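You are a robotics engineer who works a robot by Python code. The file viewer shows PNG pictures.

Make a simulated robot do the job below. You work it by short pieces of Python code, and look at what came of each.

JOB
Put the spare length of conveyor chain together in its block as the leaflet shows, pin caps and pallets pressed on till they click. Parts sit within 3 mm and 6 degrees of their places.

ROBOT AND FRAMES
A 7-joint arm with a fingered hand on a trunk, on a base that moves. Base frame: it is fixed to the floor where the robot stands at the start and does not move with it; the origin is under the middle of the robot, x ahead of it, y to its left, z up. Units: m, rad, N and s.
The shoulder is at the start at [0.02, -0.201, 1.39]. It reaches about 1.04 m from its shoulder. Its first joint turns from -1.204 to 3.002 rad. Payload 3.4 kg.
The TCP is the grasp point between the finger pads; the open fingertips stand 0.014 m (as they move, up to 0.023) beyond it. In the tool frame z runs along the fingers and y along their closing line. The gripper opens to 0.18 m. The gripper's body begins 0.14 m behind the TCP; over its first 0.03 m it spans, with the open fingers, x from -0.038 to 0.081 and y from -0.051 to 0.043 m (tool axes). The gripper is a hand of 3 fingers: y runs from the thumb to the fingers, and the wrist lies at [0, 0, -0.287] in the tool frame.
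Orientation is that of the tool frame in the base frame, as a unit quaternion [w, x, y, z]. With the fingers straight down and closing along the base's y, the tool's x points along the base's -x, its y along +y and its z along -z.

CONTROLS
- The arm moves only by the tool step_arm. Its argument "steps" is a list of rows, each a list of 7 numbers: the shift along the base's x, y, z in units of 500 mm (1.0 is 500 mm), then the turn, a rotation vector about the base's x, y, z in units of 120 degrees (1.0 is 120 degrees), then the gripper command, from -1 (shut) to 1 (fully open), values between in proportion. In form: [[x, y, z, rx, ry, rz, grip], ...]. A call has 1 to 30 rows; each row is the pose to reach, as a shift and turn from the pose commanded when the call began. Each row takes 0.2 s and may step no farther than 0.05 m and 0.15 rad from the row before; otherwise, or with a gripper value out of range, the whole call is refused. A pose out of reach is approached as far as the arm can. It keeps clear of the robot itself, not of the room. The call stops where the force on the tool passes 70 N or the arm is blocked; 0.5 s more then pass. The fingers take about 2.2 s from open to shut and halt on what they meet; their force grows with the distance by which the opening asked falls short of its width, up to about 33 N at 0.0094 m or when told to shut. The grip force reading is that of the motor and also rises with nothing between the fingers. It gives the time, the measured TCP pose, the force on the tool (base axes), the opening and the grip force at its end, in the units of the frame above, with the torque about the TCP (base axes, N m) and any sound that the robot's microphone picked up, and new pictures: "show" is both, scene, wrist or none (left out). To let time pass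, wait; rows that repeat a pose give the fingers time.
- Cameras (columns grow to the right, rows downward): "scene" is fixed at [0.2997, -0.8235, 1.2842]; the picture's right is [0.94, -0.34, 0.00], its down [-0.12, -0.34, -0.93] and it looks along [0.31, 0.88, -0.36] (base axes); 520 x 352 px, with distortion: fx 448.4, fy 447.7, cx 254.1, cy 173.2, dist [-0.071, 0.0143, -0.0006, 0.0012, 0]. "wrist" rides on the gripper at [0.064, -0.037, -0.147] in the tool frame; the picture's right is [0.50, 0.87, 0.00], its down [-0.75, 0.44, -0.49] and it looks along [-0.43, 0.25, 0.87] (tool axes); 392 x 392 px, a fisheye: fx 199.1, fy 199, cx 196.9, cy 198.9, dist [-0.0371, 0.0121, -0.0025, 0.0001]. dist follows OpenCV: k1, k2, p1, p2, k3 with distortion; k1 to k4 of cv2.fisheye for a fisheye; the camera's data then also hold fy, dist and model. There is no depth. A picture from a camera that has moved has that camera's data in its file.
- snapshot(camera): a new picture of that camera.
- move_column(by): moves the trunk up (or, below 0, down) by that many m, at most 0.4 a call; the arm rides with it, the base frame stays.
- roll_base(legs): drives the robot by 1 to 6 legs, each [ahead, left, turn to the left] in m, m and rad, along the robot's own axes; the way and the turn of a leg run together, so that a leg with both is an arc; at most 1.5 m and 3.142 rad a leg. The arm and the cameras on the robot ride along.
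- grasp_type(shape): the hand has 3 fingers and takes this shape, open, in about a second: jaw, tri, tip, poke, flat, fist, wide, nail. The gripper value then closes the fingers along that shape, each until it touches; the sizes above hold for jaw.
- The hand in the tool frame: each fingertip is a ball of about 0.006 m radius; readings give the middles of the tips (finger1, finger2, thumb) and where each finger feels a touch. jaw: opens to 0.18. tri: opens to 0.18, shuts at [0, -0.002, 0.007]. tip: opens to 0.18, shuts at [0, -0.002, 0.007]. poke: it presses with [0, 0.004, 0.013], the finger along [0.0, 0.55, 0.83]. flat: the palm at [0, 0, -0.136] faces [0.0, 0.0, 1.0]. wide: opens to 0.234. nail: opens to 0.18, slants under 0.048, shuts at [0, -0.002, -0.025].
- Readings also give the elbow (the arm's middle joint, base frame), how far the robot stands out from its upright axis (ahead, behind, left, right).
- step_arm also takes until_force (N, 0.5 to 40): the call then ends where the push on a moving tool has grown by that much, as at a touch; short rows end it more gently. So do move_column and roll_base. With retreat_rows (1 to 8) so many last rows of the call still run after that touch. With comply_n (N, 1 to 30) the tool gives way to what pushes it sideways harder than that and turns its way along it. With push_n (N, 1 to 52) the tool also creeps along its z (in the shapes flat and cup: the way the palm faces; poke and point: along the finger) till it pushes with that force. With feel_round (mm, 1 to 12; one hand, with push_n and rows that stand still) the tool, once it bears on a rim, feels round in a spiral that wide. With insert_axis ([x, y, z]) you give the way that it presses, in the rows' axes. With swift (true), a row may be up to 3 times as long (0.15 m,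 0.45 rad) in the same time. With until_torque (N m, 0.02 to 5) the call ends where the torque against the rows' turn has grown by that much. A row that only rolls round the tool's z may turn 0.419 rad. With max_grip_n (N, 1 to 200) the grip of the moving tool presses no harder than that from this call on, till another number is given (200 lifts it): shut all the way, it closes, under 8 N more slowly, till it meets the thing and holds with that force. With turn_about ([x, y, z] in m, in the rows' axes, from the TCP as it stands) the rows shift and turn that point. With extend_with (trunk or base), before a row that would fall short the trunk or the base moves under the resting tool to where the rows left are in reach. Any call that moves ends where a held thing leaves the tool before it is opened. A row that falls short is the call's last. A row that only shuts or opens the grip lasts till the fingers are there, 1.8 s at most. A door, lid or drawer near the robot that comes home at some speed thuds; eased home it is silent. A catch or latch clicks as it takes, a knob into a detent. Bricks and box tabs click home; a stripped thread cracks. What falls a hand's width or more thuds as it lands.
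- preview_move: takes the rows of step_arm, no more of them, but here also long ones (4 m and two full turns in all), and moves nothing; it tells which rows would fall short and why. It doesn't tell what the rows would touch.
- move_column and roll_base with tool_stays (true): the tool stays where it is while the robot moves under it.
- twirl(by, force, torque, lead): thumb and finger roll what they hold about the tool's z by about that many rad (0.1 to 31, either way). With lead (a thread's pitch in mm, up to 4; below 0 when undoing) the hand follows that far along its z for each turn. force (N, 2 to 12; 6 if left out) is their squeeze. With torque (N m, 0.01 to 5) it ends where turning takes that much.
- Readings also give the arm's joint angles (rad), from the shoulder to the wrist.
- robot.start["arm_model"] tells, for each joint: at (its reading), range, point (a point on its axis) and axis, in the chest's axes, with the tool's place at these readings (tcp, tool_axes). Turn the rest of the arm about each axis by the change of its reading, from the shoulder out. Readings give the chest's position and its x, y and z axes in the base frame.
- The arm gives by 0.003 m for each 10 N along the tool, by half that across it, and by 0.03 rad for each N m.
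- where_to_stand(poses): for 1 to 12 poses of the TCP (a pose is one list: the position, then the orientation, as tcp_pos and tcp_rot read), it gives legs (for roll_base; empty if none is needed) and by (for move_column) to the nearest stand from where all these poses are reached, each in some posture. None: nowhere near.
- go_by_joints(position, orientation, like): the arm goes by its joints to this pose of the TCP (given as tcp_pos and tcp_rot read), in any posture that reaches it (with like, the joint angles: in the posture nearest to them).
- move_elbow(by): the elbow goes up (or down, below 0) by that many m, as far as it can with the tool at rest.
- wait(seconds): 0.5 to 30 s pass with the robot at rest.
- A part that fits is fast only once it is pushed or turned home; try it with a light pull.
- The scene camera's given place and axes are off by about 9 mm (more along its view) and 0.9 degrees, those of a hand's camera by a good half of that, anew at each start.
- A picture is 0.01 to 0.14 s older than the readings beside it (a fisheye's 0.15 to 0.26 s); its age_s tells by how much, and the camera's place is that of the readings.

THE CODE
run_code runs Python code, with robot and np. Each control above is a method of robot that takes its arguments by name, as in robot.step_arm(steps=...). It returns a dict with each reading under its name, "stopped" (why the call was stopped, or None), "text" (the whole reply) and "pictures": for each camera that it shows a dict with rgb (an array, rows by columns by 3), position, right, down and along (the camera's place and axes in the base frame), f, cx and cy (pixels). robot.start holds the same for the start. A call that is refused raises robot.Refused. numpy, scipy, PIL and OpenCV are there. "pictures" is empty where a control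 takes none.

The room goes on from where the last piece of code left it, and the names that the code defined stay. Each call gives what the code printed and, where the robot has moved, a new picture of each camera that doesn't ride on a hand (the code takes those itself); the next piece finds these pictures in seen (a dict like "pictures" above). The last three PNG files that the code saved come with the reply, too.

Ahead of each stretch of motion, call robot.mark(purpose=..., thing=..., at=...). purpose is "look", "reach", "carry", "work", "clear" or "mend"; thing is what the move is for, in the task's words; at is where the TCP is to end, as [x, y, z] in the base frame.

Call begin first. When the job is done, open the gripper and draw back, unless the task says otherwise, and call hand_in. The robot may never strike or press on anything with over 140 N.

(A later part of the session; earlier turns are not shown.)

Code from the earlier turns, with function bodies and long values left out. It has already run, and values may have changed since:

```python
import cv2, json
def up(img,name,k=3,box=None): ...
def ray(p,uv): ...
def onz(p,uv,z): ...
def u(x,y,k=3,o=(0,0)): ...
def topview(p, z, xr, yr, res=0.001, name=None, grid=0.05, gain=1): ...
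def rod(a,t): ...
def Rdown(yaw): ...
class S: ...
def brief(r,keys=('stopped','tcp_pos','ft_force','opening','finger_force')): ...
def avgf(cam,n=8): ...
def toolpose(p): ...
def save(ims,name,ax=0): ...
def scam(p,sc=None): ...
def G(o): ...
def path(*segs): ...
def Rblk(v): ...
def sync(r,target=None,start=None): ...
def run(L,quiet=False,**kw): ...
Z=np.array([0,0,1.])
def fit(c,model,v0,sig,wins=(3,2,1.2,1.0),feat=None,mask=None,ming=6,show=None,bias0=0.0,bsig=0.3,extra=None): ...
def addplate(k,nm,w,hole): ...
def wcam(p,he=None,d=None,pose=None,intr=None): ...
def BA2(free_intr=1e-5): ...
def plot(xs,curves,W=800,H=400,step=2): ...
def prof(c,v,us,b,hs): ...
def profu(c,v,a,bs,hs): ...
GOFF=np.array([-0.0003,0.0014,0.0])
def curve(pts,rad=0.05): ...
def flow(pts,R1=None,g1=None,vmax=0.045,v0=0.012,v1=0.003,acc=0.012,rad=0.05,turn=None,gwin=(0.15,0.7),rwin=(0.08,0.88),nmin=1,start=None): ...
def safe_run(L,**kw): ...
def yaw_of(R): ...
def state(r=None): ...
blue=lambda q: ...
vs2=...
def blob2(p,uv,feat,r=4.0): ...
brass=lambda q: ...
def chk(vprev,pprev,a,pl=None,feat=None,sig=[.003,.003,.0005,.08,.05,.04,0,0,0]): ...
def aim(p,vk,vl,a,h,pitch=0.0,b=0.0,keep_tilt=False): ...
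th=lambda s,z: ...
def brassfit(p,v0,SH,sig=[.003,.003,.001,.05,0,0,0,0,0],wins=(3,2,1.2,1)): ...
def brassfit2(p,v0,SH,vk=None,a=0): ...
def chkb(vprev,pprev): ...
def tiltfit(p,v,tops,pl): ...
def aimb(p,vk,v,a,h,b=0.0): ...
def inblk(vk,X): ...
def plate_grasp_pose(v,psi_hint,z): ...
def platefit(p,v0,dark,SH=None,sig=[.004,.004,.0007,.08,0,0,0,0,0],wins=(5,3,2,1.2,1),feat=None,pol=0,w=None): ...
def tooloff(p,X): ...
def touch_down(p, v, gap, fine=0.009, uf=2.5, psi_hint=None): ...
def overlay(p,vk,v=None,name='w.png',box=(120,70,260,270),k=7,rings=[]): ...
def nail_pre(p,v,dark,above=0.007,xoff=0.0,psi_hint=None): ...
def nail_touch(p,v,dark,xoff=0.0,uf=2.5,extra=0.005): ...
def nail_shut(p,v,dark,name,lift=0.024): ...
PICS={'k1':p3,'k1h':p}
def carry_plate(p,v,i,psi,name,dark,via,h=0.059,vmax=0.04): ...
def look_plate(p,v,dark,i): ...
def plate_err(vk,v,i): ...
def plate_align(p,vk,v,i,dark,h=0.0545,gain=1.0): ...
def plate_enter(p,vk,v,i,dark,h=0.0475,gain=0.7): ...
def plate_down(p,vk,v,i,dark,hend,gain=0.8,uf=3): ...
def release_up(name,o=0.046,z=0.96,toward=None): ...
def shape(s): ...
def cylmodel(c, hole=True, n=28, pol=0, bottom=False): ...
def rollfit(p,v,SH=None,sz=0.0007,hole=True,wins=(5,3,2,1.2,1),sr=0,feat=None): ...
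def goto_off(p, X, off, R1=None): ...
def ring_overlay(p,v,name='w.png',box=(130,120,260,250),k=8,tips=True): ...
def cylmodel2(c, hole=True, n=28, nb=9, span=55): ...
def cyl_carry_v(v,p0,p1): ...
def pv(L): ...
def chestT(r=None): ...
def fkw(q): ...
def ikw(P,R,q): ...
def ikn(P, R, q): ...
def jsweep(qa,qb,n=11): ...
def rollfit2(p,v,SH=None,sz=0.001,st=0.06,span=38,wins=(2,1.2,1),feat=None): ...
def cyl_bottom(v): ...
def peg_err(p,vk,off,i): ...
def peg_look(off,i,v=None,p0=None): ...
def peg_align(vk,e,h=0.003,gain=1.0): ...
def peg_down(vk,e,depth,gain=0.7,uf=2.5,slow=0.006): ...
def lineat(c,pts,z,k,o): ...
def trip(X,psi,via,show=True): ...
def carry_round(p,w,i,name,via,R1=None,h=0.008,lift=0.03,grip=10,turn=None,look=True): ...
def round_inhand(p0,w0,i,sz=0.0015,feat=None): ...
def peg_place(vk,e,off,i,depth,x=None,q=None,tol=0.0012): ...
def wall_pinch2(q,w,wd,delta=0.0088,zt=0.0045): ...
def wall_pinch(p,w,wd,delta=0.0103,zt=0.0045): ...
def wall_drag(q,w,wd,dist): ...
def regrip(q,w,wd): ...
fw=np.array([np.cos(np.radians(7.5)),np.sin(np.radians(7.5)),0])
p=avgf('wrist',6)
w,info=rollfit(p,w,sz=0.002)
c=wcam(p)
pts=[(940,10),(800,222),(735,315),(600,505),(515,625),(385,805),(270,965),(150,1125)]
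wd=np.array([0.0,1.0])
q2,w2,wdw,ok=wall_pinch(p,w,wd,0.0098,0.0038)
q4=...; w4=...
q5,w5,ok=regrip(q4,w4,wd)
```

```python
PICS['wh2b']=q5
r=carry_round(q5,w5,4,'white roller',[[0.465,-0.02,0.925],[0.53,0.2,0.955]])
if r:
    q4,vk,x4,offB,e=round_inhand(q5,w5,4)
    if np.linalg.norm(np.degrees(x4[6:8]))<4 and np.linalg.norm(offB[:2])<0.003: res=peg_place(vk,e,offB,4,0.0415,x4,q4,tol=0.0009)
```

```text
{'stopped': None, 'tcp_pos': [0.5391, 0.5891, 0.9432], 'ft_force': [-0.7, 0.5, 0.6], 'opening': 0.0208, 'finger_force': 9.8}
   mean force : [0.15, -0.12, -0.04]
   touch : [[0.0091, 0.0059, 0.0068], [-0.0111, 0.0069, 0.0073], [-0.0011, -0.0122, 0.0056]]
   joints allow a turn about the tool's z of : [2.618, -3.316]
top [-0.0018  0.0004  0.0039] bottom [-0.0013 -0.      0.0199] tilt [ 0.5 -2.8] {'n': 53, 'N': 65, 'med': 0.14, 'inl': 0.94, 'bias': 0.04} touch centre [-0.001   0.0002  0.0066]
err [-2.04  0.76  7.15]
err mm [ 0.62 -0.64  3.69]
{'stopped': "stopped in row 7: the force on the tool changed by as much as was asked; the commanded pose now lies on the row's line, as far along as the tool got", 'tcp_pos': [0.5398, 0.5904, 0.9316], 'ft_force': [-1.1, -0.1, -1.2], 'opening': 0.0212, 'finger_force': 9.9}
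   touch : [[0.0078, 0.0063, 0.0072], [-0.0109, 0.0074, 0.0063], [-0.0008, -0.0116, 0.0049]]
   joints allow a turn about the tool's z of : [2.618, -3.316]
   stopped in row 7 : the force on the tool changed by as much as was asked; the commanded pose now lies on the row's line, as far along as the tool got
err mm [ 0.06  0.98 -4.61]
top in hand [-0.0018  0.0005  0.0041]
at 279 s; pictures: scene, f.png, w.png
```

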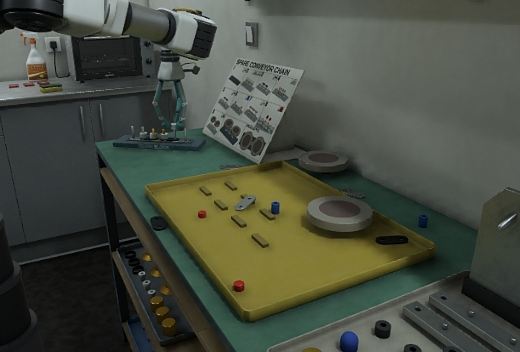

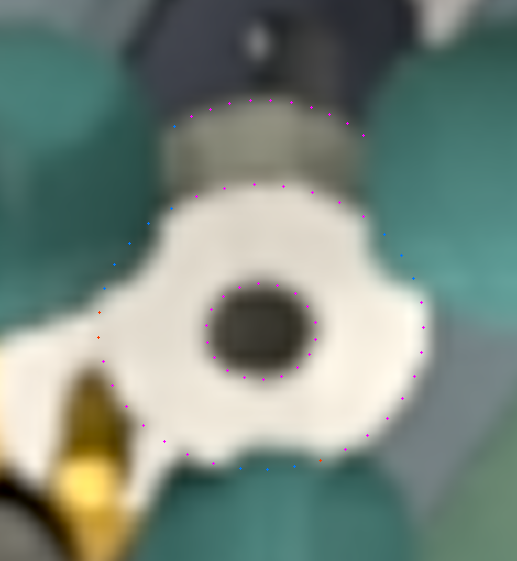

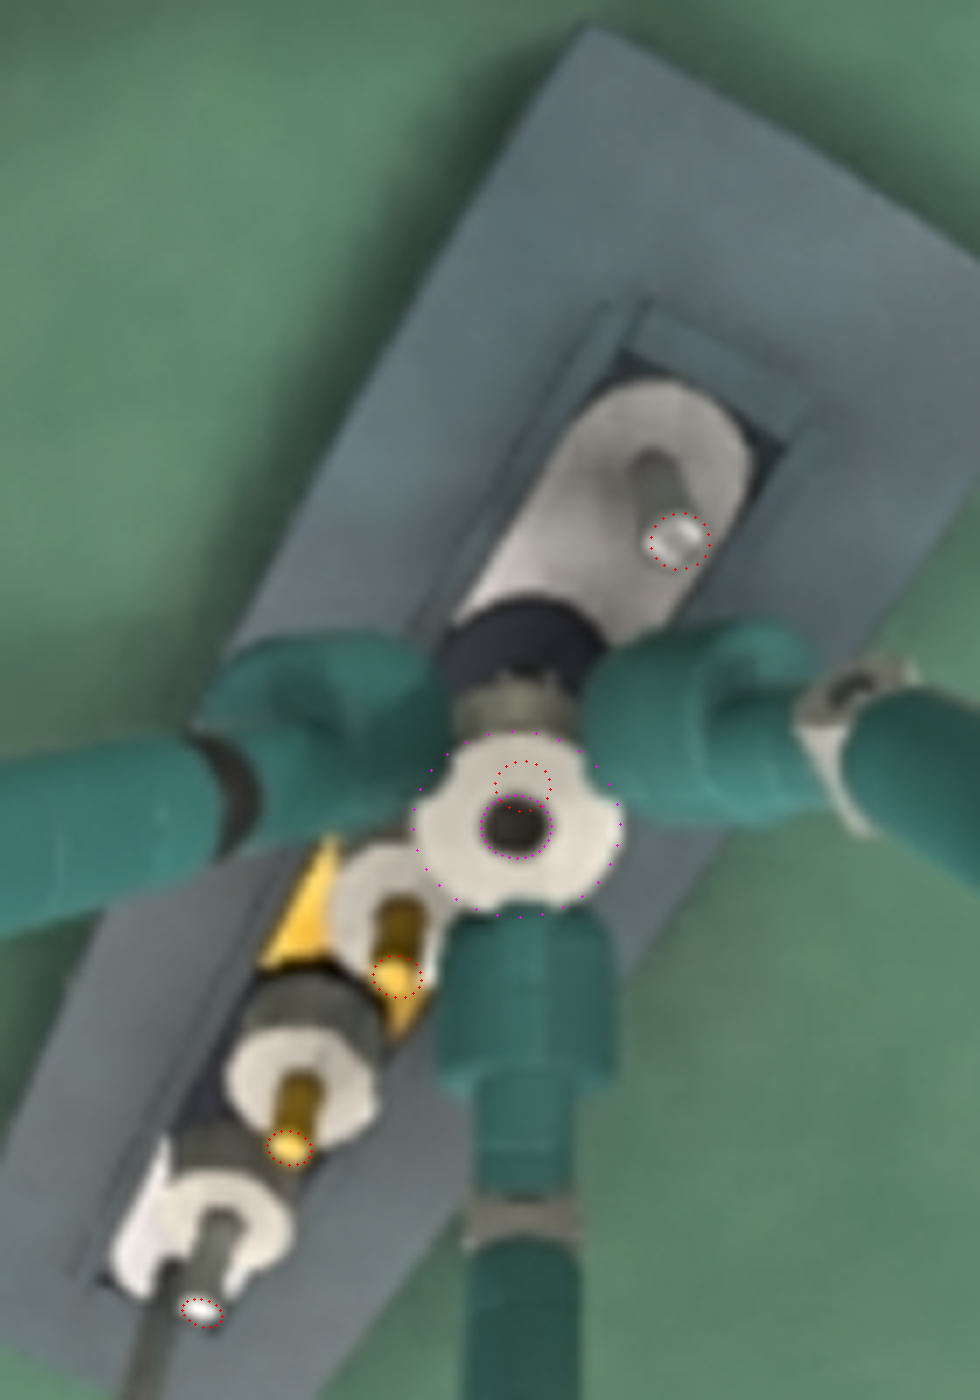

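```python
qq,vk,e=res
d=-Rblk(vk)[:,:2]@e[:2]*0.7; d[2]=0; P0=S.P+d
r=run(path((P0-Z*0.002,S.R,None,1),(P0-Z*0.008,S.R,None,2),(P0-Z*0.036,S.R,None,6)),until_force=3)
q8,vk,e=peg_look(offB,4,x4,q4)
```

```text
{'stopped': None, 'tcp_pos': [0.5399, 0.5891, 0.895], 'ft_force': [0.2, 0.5, -0.8], 'opening': 0.0199, 'finger_force': 9.8}
   touch : [[0.0085, 0.0061, 0.0073], [-0.0107, 0.0071, 0.0077], [-0.0009, -0.0122, 0.0072]]
   joints allow a turn about the tool's z of : [2.618, -3.316]
err mm [  0.35  -0.23 -37.6 ]
top in hand [-0.0017 -0.0001  0.0034]
at 282 s; pictures: scene, w.png
```

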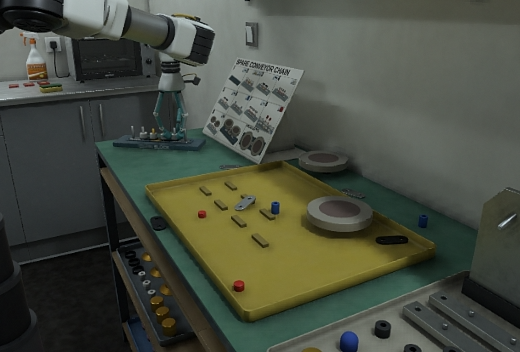

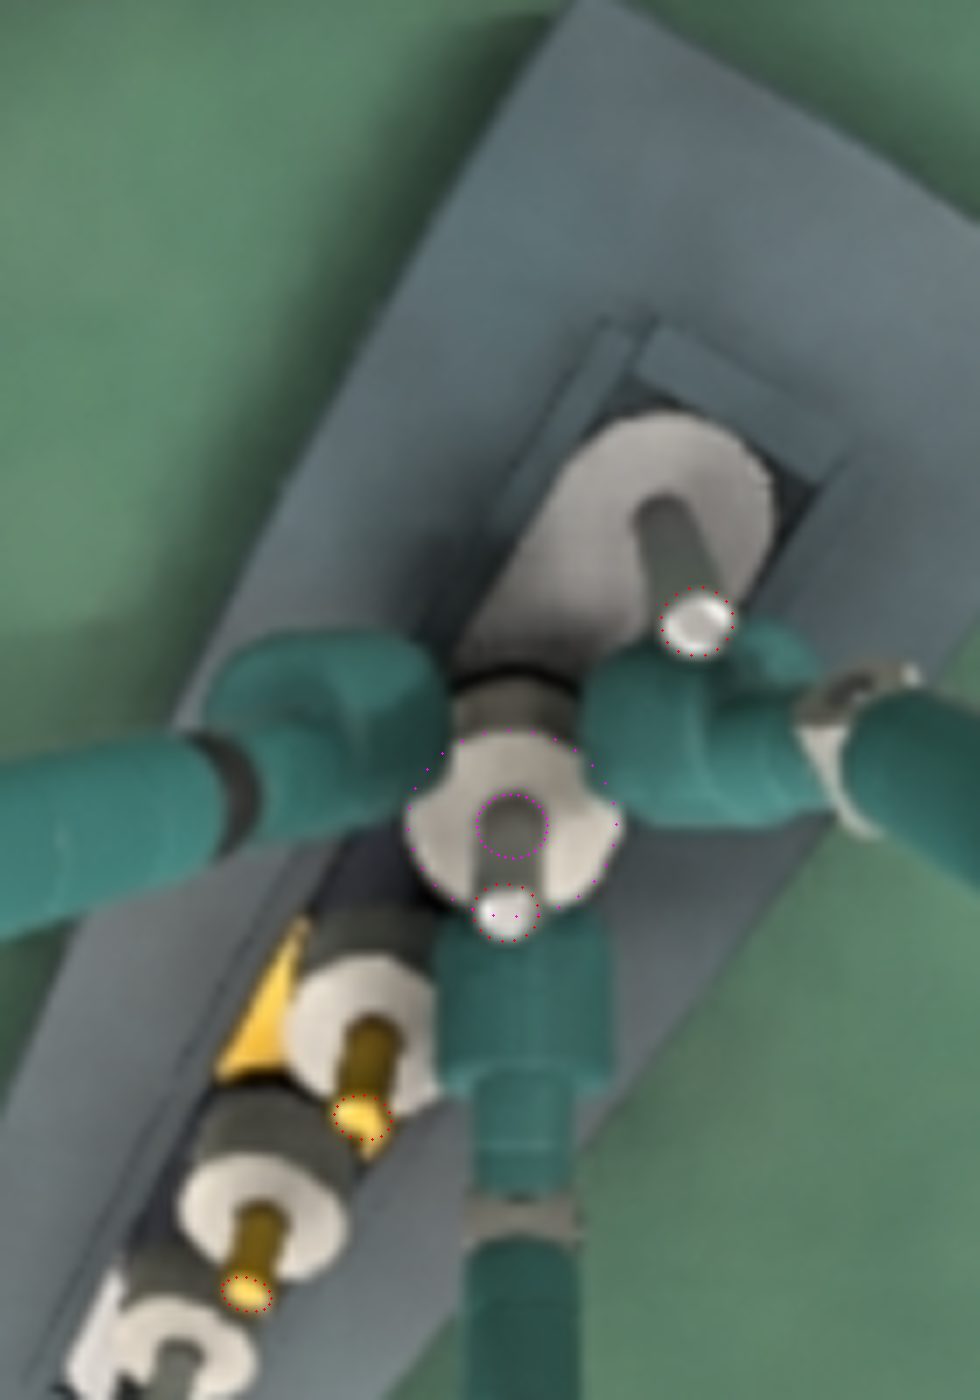

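```python
ims=[]
for n,xr,yr in (('wh4',(0.74,0.90),(-0.30,-0.12)),('wh3',(0.74,0.90),(-0.30,-0.12))):
    ims.append(topview(wcam(PICS[n]),0.860,xr,yr,res=0.0003,grid=0.02,gain=1.5))
save(ims,'a.png',1)
ims=[]
for n in ('wh1','wh2b'):
    ims.append(topview(wcam(PICS[n]),0.8565,(0.33,0.47),(-0.06,0.12),res=0.0003,grid=0.02,gain=1.5))
save(ims,'b.png',1)
ps=avgf('scene',12); cs=scam(ps); up(ps['rgb'],'s.png',10,(130,170,230,260))
```

```text
at 282 s; pictures: a.png, b.png, s.png
```

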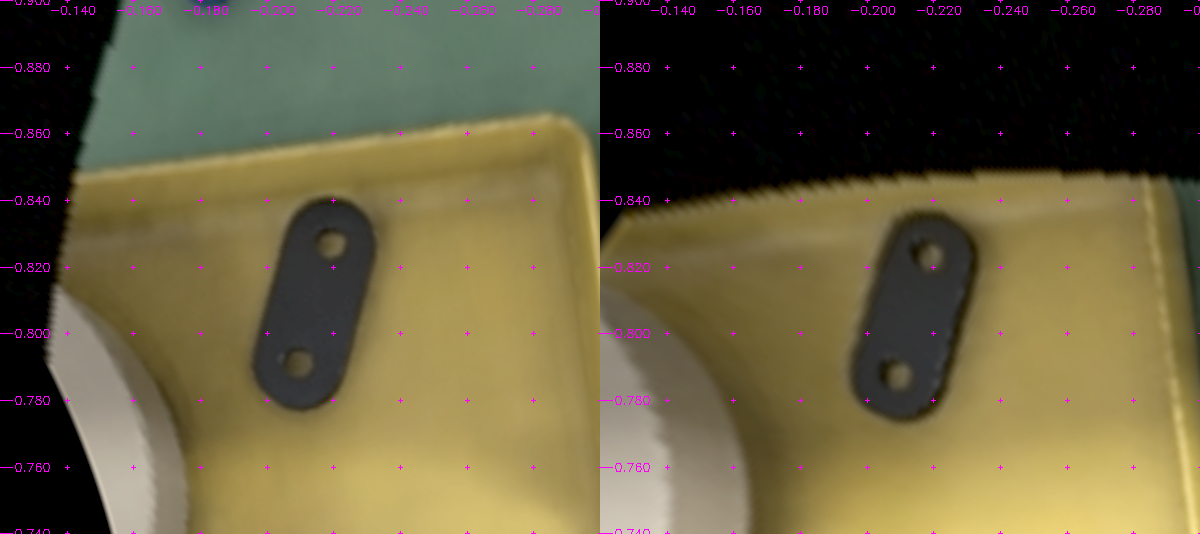

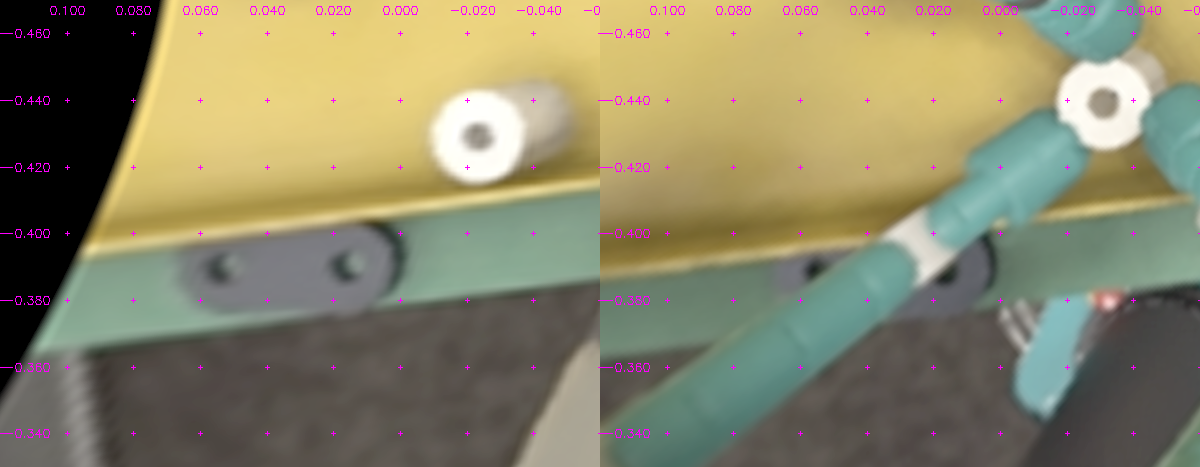

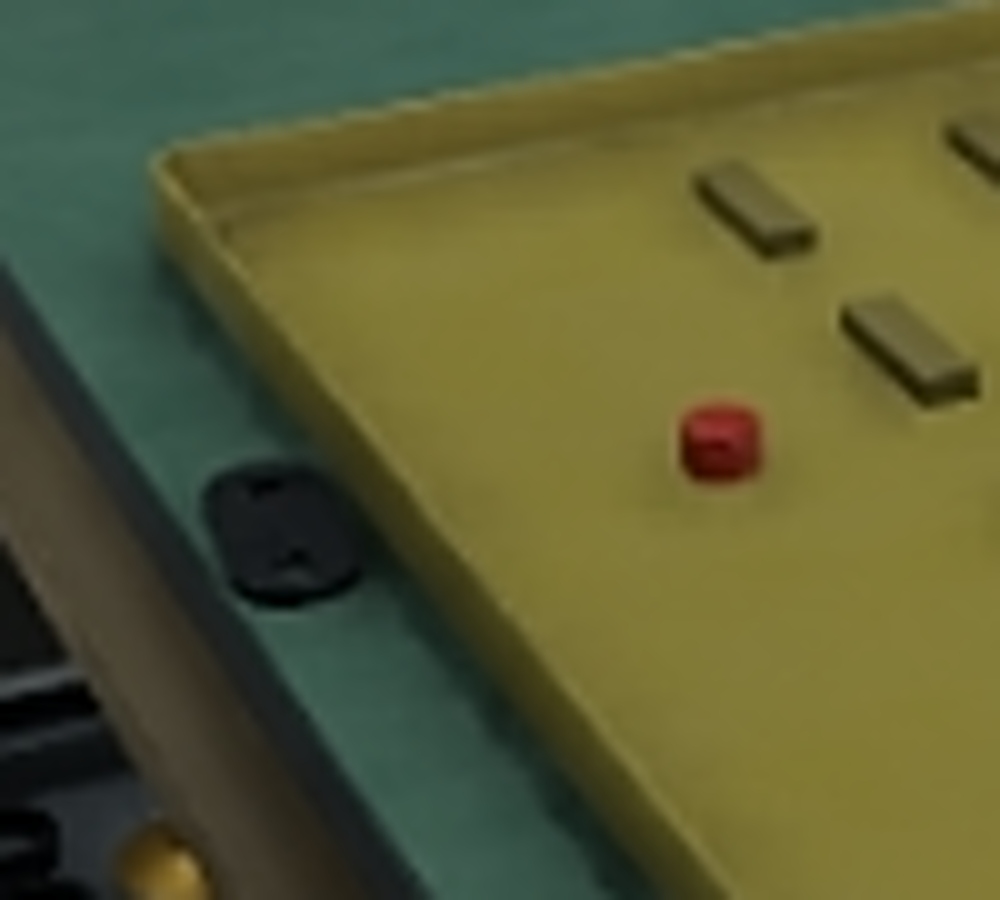

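```python
def onplane(c,uv,P0,n):
    d=ray(c,uv); return c['position']+d*((P0-c['position'])@n)/(d@n)
def thumbpts(p,pts):
    c=wcam(p); P,R=toolpose(p)
    for n,uv in pts: print(n,(R.T@(onplane(c,uv,P+R@GOFF,R[:,0])-P)-GOFF).round(4))
print('nail 0.046'); thumbpts(PICS['k1h'],[('distal joint',u(328,565,3)),('knuckle',u(60,565,3))])
print('jaw 0.031'); thumbpts(PICS['wh3'],[('distal joint',u(436,540,3)),('knuckle',u(238,575,3))])
ps=avgf('scene',12); cs=scam(ps)
topview(cs,0.8565,(0.76,0.99),(-0.25,0.33),res=0.0005,name='a.png',grid=0.05,gain=1.7)
up(ps['rgb'],'s.png',8,(270,130,400,230))
print(np.array(vs2).round(4))
```

```text
nail 0.046
distal joint [ 0.     -0.0536 -0.0527]
knuckle [ 0.     -0.0913 -0.0879]
jaw 0.031
distal joint [-0.     -0.0376 -0.0247]
knuckle [ 0.     -0.0655 -0.0678]
[0.8667 0.0252 0.8564 1.9967 0.     0.     0.0373 0.0138 0.0043]
at 282 s; pictures: a.png, s.png
```

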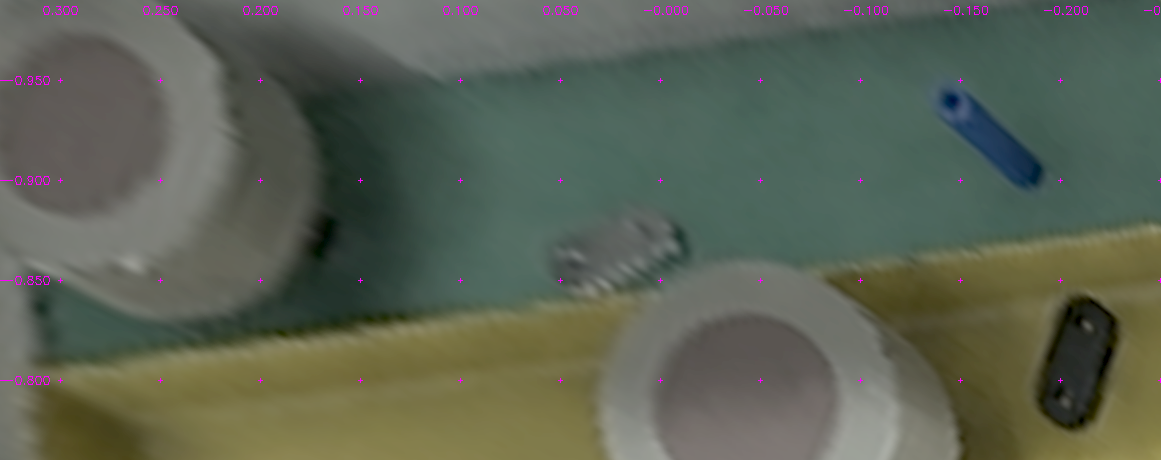

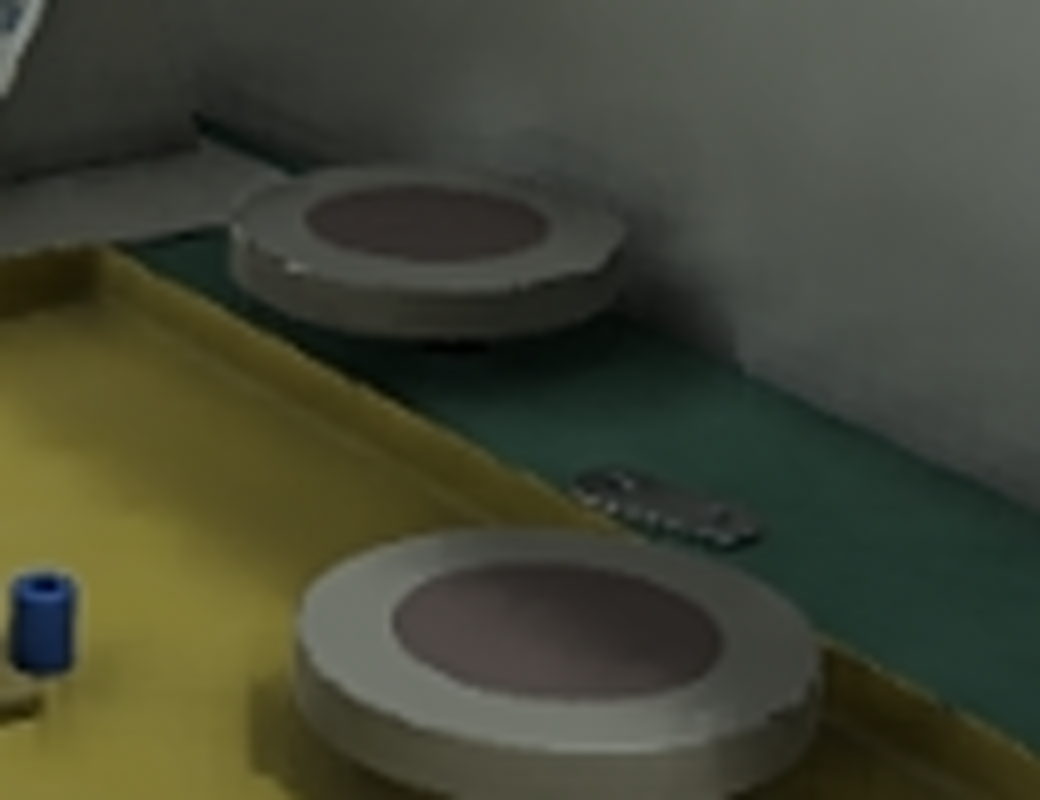

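```python
release_up('white roller',0.031,z=0.975)
P0=S.P.copy(); r=robot.move_column(by=0.08); sync(r,(P0+Z*0.08,S.R)); brief(r); state()
c=wcam(PICS['wh1']); vk4=np.array([0.3895,0.033,0.8565,np.pi/2,0,0,0.0373,0.01375,0.0043]); SH=[]
vk4,info=platefit(PICS['wh1'],vk4,True,SH); print(vk4.round(4),info)
R1=Rdown(vk4[3]+np.radians(60)); wd=np.array([0.866,-0.5])
Pg=vk4[:3]-R1@(np.r_[wd*0.01075,0]+GOFF); Pg[2]=0.897
L=flow([np.array([0.46,0.3,0.965]),np.r_[Pg[:2]+[0.01,0.05],0.925],Pg+Z*0.008,Pg],R1,G(0.031),vmax=0.045,rad=0.1); L+=[L[-1]]*2
print(Pg,pv(L))
st=L[-1]; along=np.array([-np.sin(np.radians(7.5)),np.cos(np.radians(7.5)),0])
L2=L[::2]+[(Pg-Z*0.03,R1,S.g)]+[(Pg-Z*0.03+along*t,Rdown(np.radians(157.5)),S.g) for t in np.arange(0.03,0.31,0.03)]; print(pv(L2))
topview(cs,0.853,(0.28,0.60),(0.15,0.55),res=0.0005,name='a.png',grid=0.05,gain=1.5)
```

```text
{'stopped': None, 'tcp_pos': [0.5404, 0.5894, 0.9758], 'ft_force': [0.7, -0.8, -0.5], 'opening': 0.0316, 'finger_force': 0.1}
t 284.6 elbow [0.5204, 0.2307, 1.3034] q [1.246, 0.611, -1.276, 0.941, -1.855, 1.492, 0.419] tips [[0.0186, 0.011, 0.0076], [-0.0191, 0.011, 0.0072], [0.0005, -0.0213, 0.0069]]
[0.3871 0.0345 0.856  1.7108 0.     0.     0.0373 0.0138 0.0043] {'n': 70, 'N': 84, 'med': 0.21, 'inl': 0.81, 'bias': -0.21}
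[0.3773 0.0342 0.897 ] (True, 'every row is in reach')
(True, 'every row is in reach')
at 285 s; pictures: scene, a.png
```

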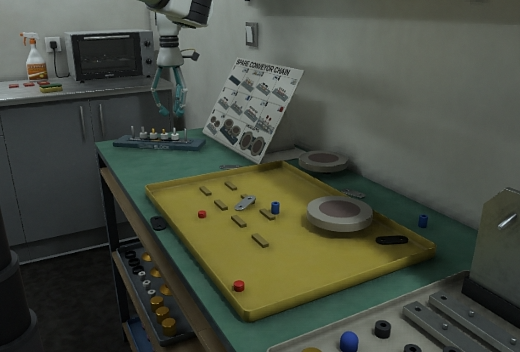

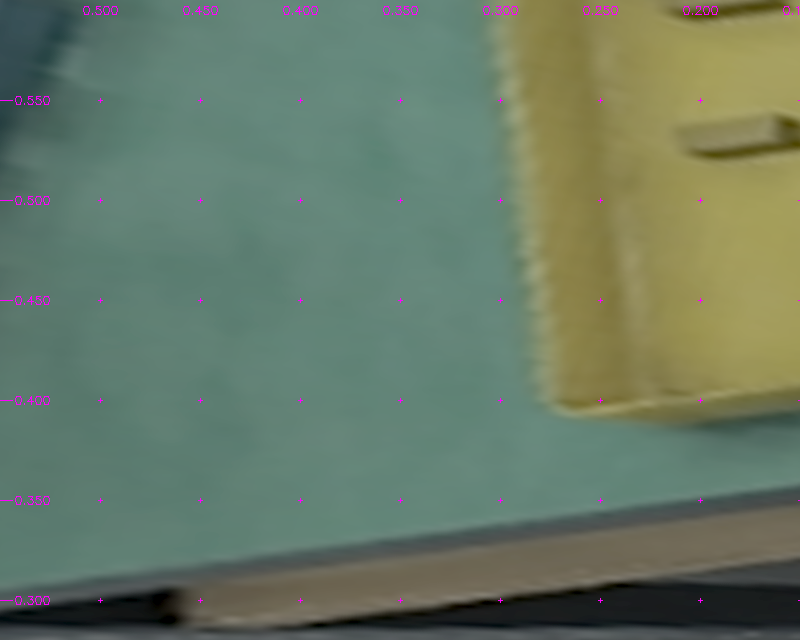

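```python
def k4pose(v,yaw=None,tilt=3.5):
    yaw=v[3] if yaw is None else yaw
    ax=np.array([np.cos(yaw),np.sin(yaw),0]); R=rod(ax,np.radians(tilt))@Rdown(yaw+np.radians(60))
    return R
R1=k4pose(vk4,np.radians(93)); tip3=R1@np.array([-0.0186,0.0107,0.007]); tip1=R1@np.array([0.0186,0.0107,0.007]); tipT=R1@np.array([0,-0.0215,0.007]); print(tip3,tip1,tipT)
MID=np.array([0.0093,-0.0054,0.007])
Pg=vk4[:3]+Z*0.033-R1@(MID+GOFF)
robot.mark(purpose='reach',thing='black inner plate',at=Pg.round(3).tolist())
L=flow([np.array([0.46,0.3,0.965]),np.r_[Pg[:2]+[0.01,0.05],0.925],Pg+Z*0.008,Pg],R1,G(0.031),vmax=0.045,rad=0.1); L+=[L[-1]]*2
r=safe_run(L); state()
p=avgf('wrist',8); PICS['k4']=p
v,info=platefit(p,vk4,True,sig=[.004,.004,.001,.15,0,0,0,0,0]); print(v.round(4),info,tooloff(p,v[:3]).round(4)); overlay(p,None,v,box=(110,100,280,260),k=7)
```

```text
[-0.0218 -0.0011 -0.0057] [ 0.0113 -0.018  -0.0076] [ 0.0093  0.0191 -0.0076]
{'stopped': None, 'tcp_pos': [0.3775, 0.0371, 0.896], 'ft_force': [-1.2, -0.3, 0.1], 'opening': 0.0315, 'finger_force': 0.0}
   mean force : [0.15, 0.34, -0.02]
   joints allow a turn about the tool's z of : [2.269, -4.014]
t 289.5 elbow [0.5434, -0.164, 1.4367] q [0.653, 1.778, -1.641, 2.416, -2.25, 0.822, 0.915] tips [[0.0186, 0.011, 0.0076], [-0.0191, 0.011, 0.0072], [0.0005, -0.0213, 0.0069]]
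[0.3861 0.0365 0.8559 1.7554 0.     0.     0.0373 0.0138 0.0043] {'n': 43, 'N': 84, 'med': 0.31, 'inl': 0.7, 'bias': 0.04} [ 0.0109 -0.0063  0.0412]
at 289 s; pictures: scene, w.png
```

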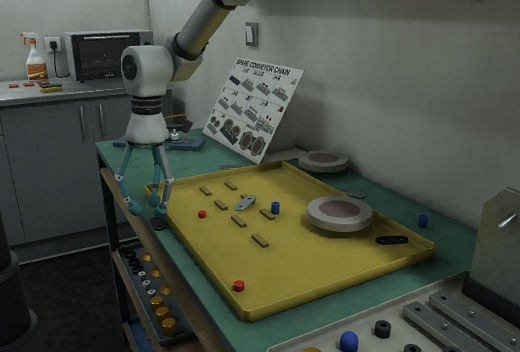

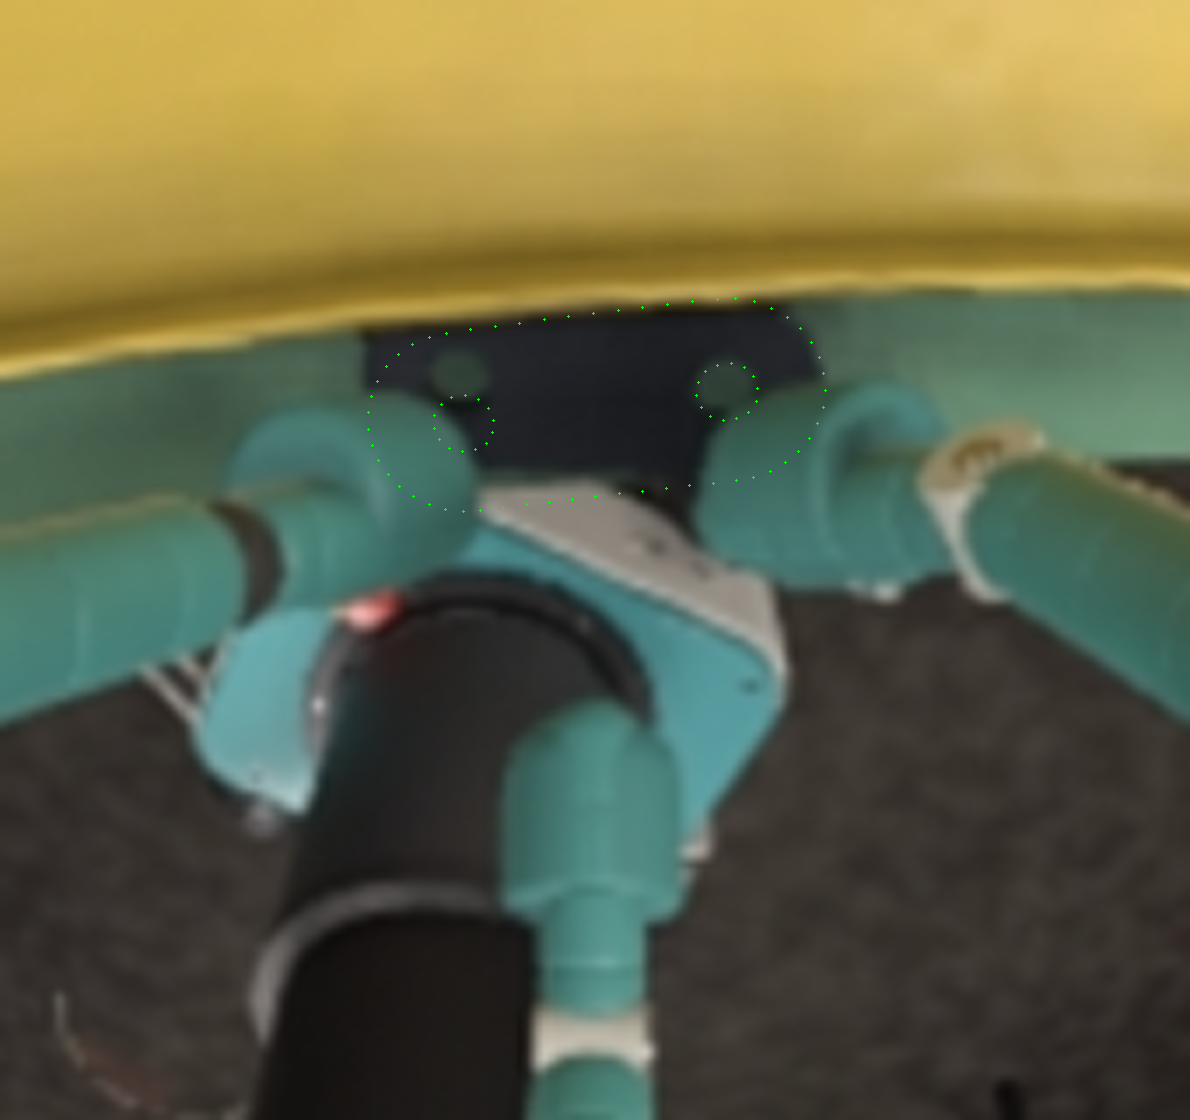

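```python
c=wcam(p); hA=onz(c,u(460,374,7,(110,100)),0.8555); hB=onz(c,u(725,385,7,(110,100)),0.8555); print(hA,hB,np.linalg.norm(hA-hB))
v=np.r_[(hA+hB)/2,np.arctan2(*(hA-hB)[1::-1]),0,0,0.0373,0.01375,0.0043]; print(np.degrees(v[3]))
rim=np.array([onz(c,u(x,y,7,(110,100)),0.8775) for x,y in [(20,378),(365,328),(780,298),(1150,287)]]); print('rim',rim.round(4)); 
edge=np.array([onz(c,u(x,y,7,(110,100)),0.8525) for x,y in [(490,486),(600,479),(1150,459)]]); print('edge',edge.round(4))
for h in (hA,hB): print(((rim-h)@fw).round(4),((edge-h)@fw).round(4))
```

```text
[0.39   0.0554 0.8555] [0.3904 0.0185 0.8555] 0.036948505993553975
90.533788955645
rim [[ 0.397   0.1117  0.8775]
 [ 0.4037  0.0649  0.8775]
 [ 0.4101  0.015   0.8775]
 [ 0.4168 -0.0317  0.8775]]
edge [[ 0.3716  0.0511  0.8525]
 [ 0.3735  0.0351  0.8525]
 [ 0.3836 -0.0481  0.8525]]
[0.0142 0.0148 0.0146 0.0151] [-0.0189 -0.019  -0.0198]
[0.0187 0.0193 0.019  0.0196] [-0.0144 -0.0146 -0.0154]
at 289 s; pictures: none, as the robot has not moved
```

```python
R1=k4pose(v); P1=goto_off(p,v[:3]+Z*0.012,MID,R1)
r=run(path((P1+Z*0.008,R1,None,2),(P1,R1,None,2)),quiet=True)
q=avgf('wrist',8); c=wcam(q); P,R=toolpose(q)
tips=[P+R@(np.array(t)+GOFF) for t in r['fingertips']]; print(np.array(tips).round(4),hA,hB)
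overlay(q,None,v,box=(110,100,280,260),k=7)
```

```text
[[0.393  0.0143 0.8695]
 [0.3602 0.0327 0.8718]
 [0.393  0.0513 0.8703]] [0.39   0.0554 0.8555] [0.3904 0.0185 0.8555]
at 291 s; pictures: scene, w.png
```

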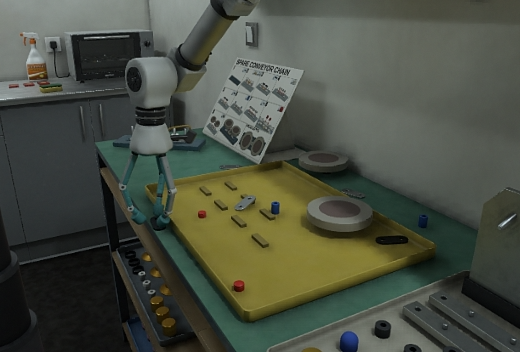

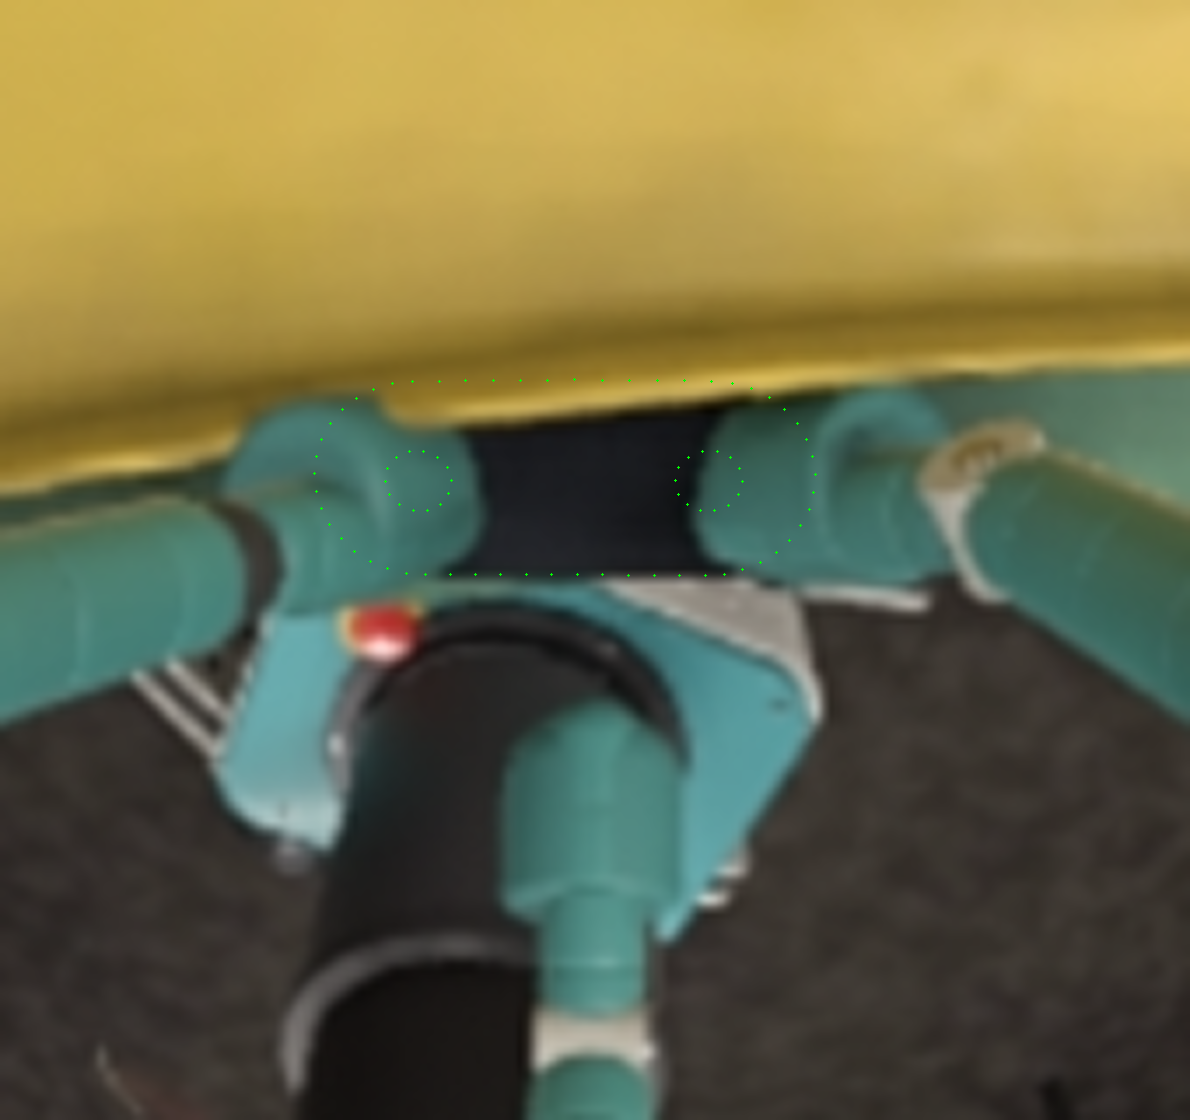

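```python
def regshift(p0,p1,z,xr,yr,res=0.0005):
    A=topview(wcam(p0),z,xr,yr,res=res,grid=0).astype(np.float32); B=topview(wcam(p1),z,xr,yr,res=res,grid=0).astype(np.float32)
    f=lambda I:(lambda g:cv2.GaussianBlur(g,(0,0),1.5)-cv2.GaussianBlur(g,(0,0),8))(np.log(I[...,1]+10))
    a,b=f(A),f(B); m=20; R_=cv2.matchTemplate(b,a[m:-m,m:-m],cv2.TM_CCOEFF_NORMED); i,j=np.unravel_index(R_.argmax(),R_.shape)
    sub=lambda y0,y1,y2:0.5*(y0-y2)/(y0-2*y1+y2)
    di=i-m+sub(*R_[i-1:i+2,j]); dj=j-m+sub(*R_[i,j-1:j+2])
    return np.array([-di*res,-dj*res,0]),R_.max(),A,B
d,sc,A,B=regshift(p,q,0.865,(0.455,0.52),(-0.005,0.065)); print(d,sc); save([A.astype(np.uint8),B.astype(np.uint8)],'a.png',1)
print('tip errors',(tips[2]-hA-d).round(4),(tips[0]-hB-d).round(4))
```

```text
[ 0.0017 -0.0029  0.    ] 0.98307884
tip errors [ 0.0013 -0.0012  0.0148] [ 0.0009 -0.0013  0.014 ]
at 291 s; pictures: a.png
```

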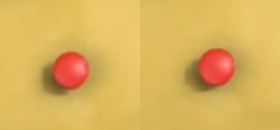

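```python
dd=-np.array([0.0011,-0.0012,0])*0.8
r=run(path((S.P+dd-Z*0.004,S.R,None,1),(S.P+dd-Z*0.016,S.R,None,6)),until_force=3)
print(r['fingertips'],r['ft_torque'])
q2=avgf('wrist',8); d,sc,A,B=regshift(p,q2,0.865,(0.455,0.52),(-0.005,0.065)); P,R=toolpose(q2)
tips=[P+R@(np.array(t)+GOFF) for t in r['fingertips']]; print('tip errors',(tips[2]-hA-d).round(4),(tips[0]-hB-d).round(4),sc)
up(q2['rgb'],'w.png',7,(110,100,280,260))
```

```text
{'stopped': "stopped in row 6: the force on the tool changed by as much as was asked; the commanded pose now lies on the row's line, as far along as the tool got", 'tcp_pos': [0.3807, 0.0373, 0.8668], 'ft_force': [-0.4, 0.7, 1.6], 'opening': 0.0295, 'finger_force': 0.1}
   touch : [[0.02, 0.0116, 0.0117], None, [-0.0023, -0.0249, 0.0126]]
   joints allow a turn about the tool's z of : [2.094, -4.014]
   stopped in row 6 : the force on the tool changed by as much as was asked; the commanded pose now lies on the row's line, as far along as the tool got
[[0.0181, 0.0094, 0.0067], [-0.0191, 0.011, 0.0072], [0.0001, -0.0209, 0.0074]] [-0.02, -0.03, -0.01]
tip errors [-0.0009  0.      0.005 ] [-0.0003  0.0018  0.0055] 0.9840412
at 292 s; pictures: scene, w.png
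```

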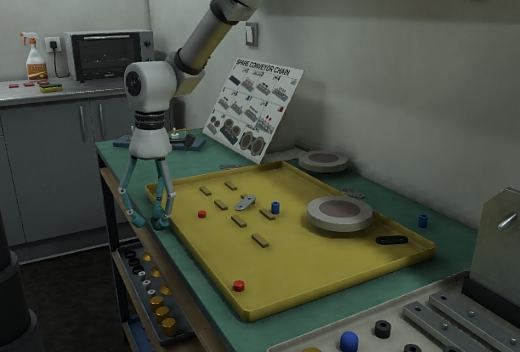

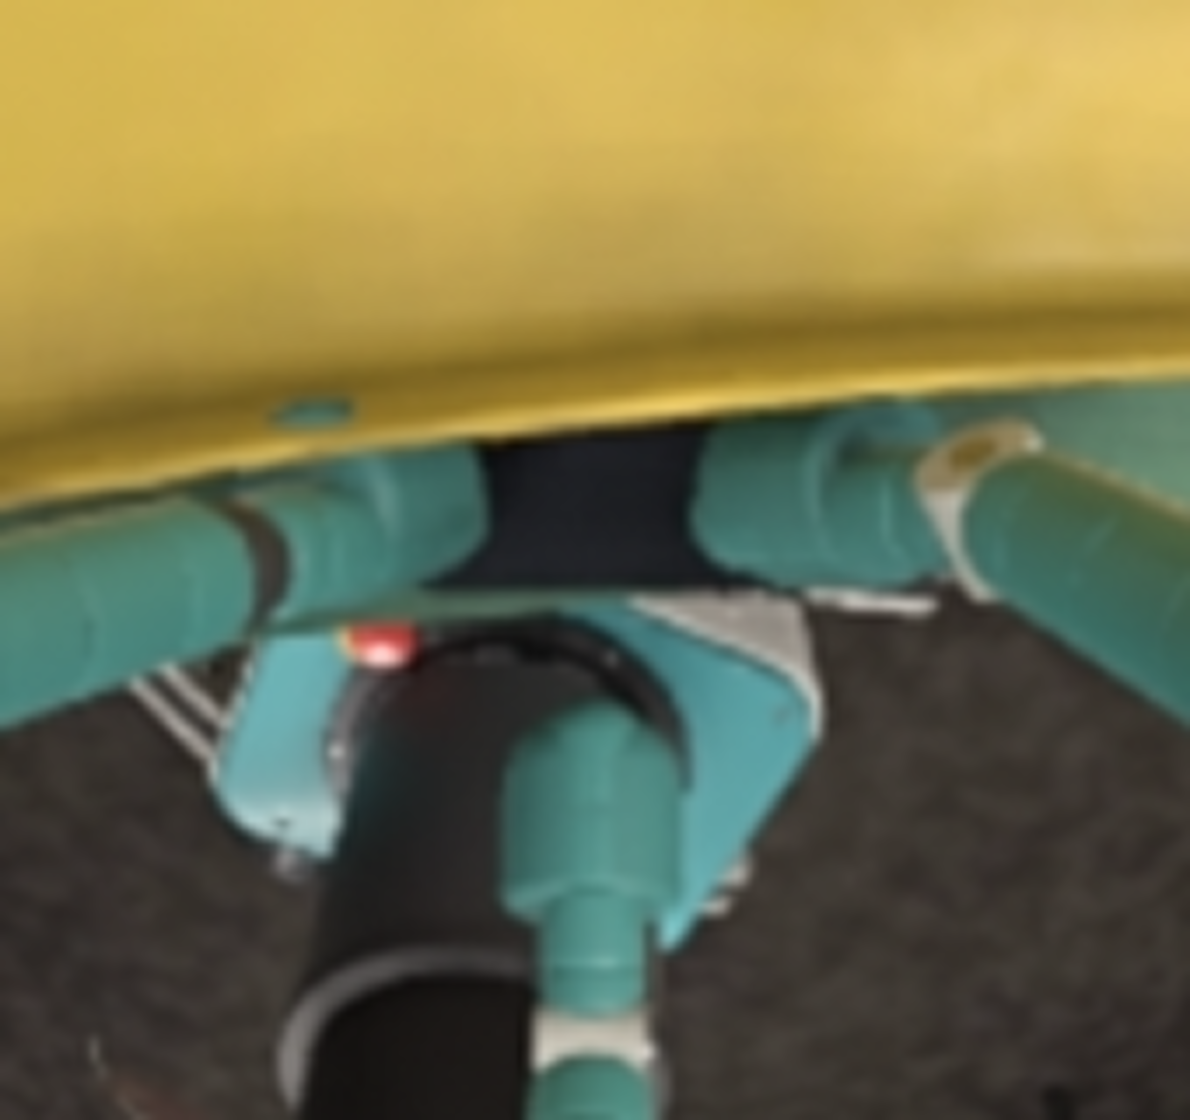

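```python
def slide(pts,Rs,push=4):
    M0=S.P+S.R@(MID+GOFF); L=[]
    for d,R_ in zip(pts,Rs): L.append((M0+d-R_@(MID+GOFF),R_,S.g))
    return run(L,push_n=push)
robot.mark(purpose='work',thing='black inner plate',at=(S.P+along*0.27).round(3).tolist())
ts=[0.003,0.009,0.018,0.03,0.042,0.05]
r=slide([along*t+fw*0.0004 for t in ts],[k4pose(v,v[3]+(np.radians(97.5)-v[3])*min(1,t/0.04)) for t in ts]); print(r['fingertips'])
q3=avgf('wrist',8); up(q3['rgb'],'w.png',7,(110,100,280,260))
```

```text
{'stopped': None, 'tcp_pos': [0.3756, 0.084, 0.8663], 'ft_force': [0.1, -0.9, 5.6], 'opening': 0.0294, 'finger_force': 0.0}
   touch : [[0.0193, 0.0118, 0.0125], None, [-0.0029, -0.0239, 0.0119]]
   joints allow a turn about the tool's z of : [2.094, -3.84]
[[0.017, 0.0113, 0.0075], [-0.0191, 0.011, 0.0072], [0.0001, -0.0209, 0.0074]]
at 294 s; pictures: scene, w.png
```

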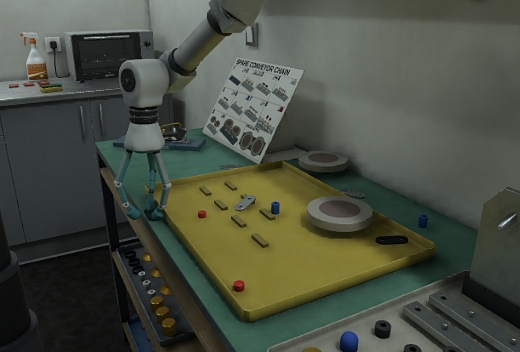

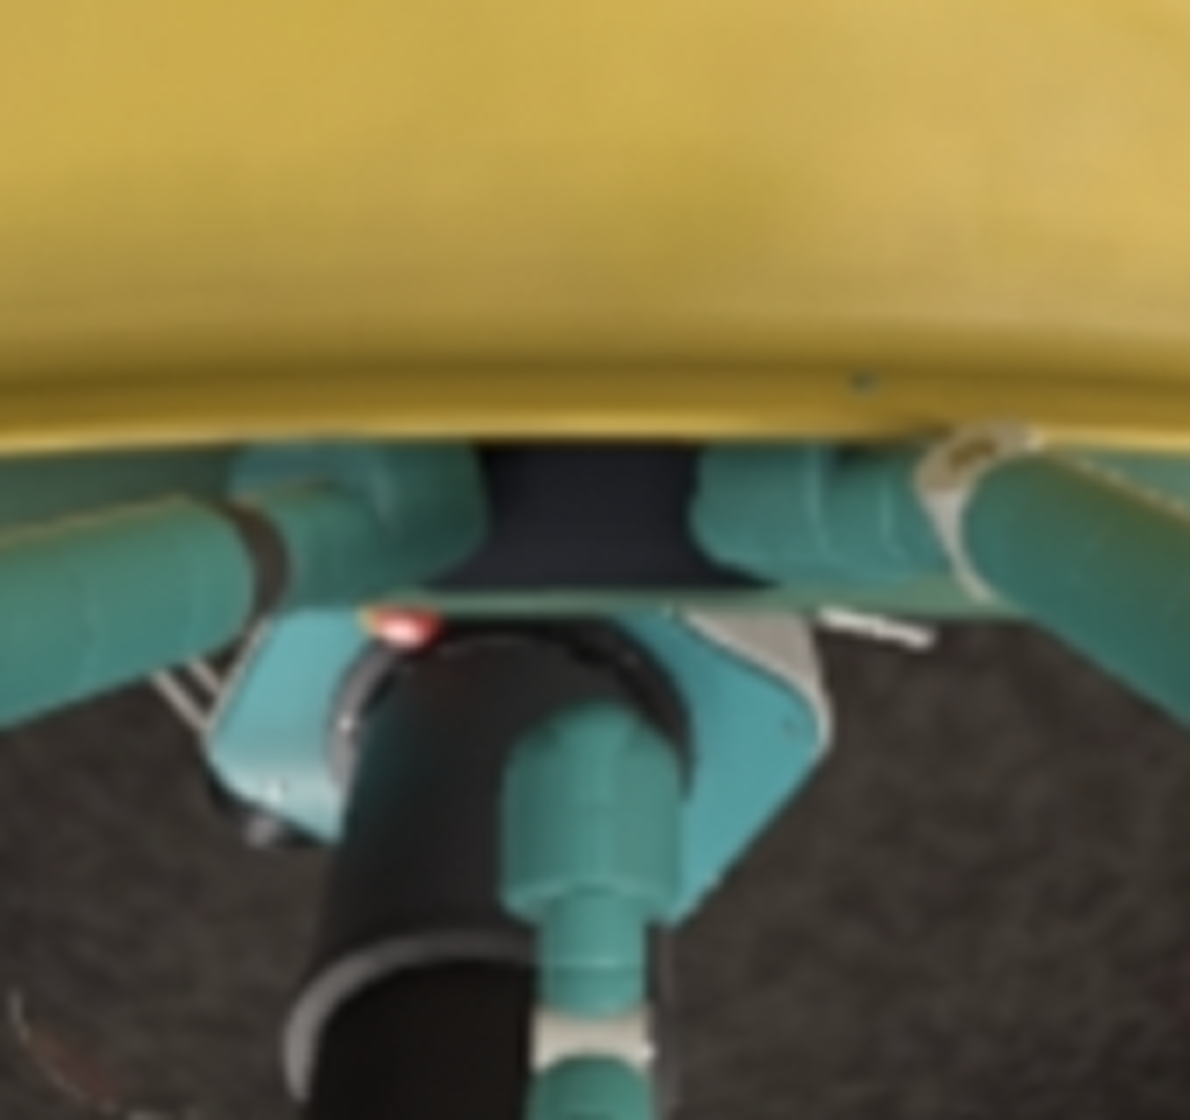

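```python
ts=[0.005,0.015,0.03,0.05,0.07,0.09,0.11,0.13,0.15,0.17,0.188,0.203,0.214,0.221,0.225]
ins=[0]*10+[0.002,0.007,0.012,0.016,0.018]
r=slide([along*t+fw*(i-0.0005) for t,i in zip(ts,ins)],[S.R]*len(ts)); print(r['fingertips'])
q4=avgf('wrist',8); up(q4['rgb'],'w.png',5,(80,80,320,280))
```

```text
{'stopped': None, 'tcp_pos': [0.3656, 0.3118, 0.865], 'ft_force': [1.1, -0.3, 3.5], 'opening': 0.03, 'finger_force': 6.1}
   touch : [[0.0147, 0.0072, 0.0117], None, [0.0018, -0.0175, 0.0114]]
   joints allow a turn about the tool's z of : [2.269, -4.014]
[[0.0149, 0.0087, 0.0066], [-0.0115, 0.007, 0.0049], [-0.0005, -0.0196, 0.0062]]
at 298 s; pictures: scene, w.png
```

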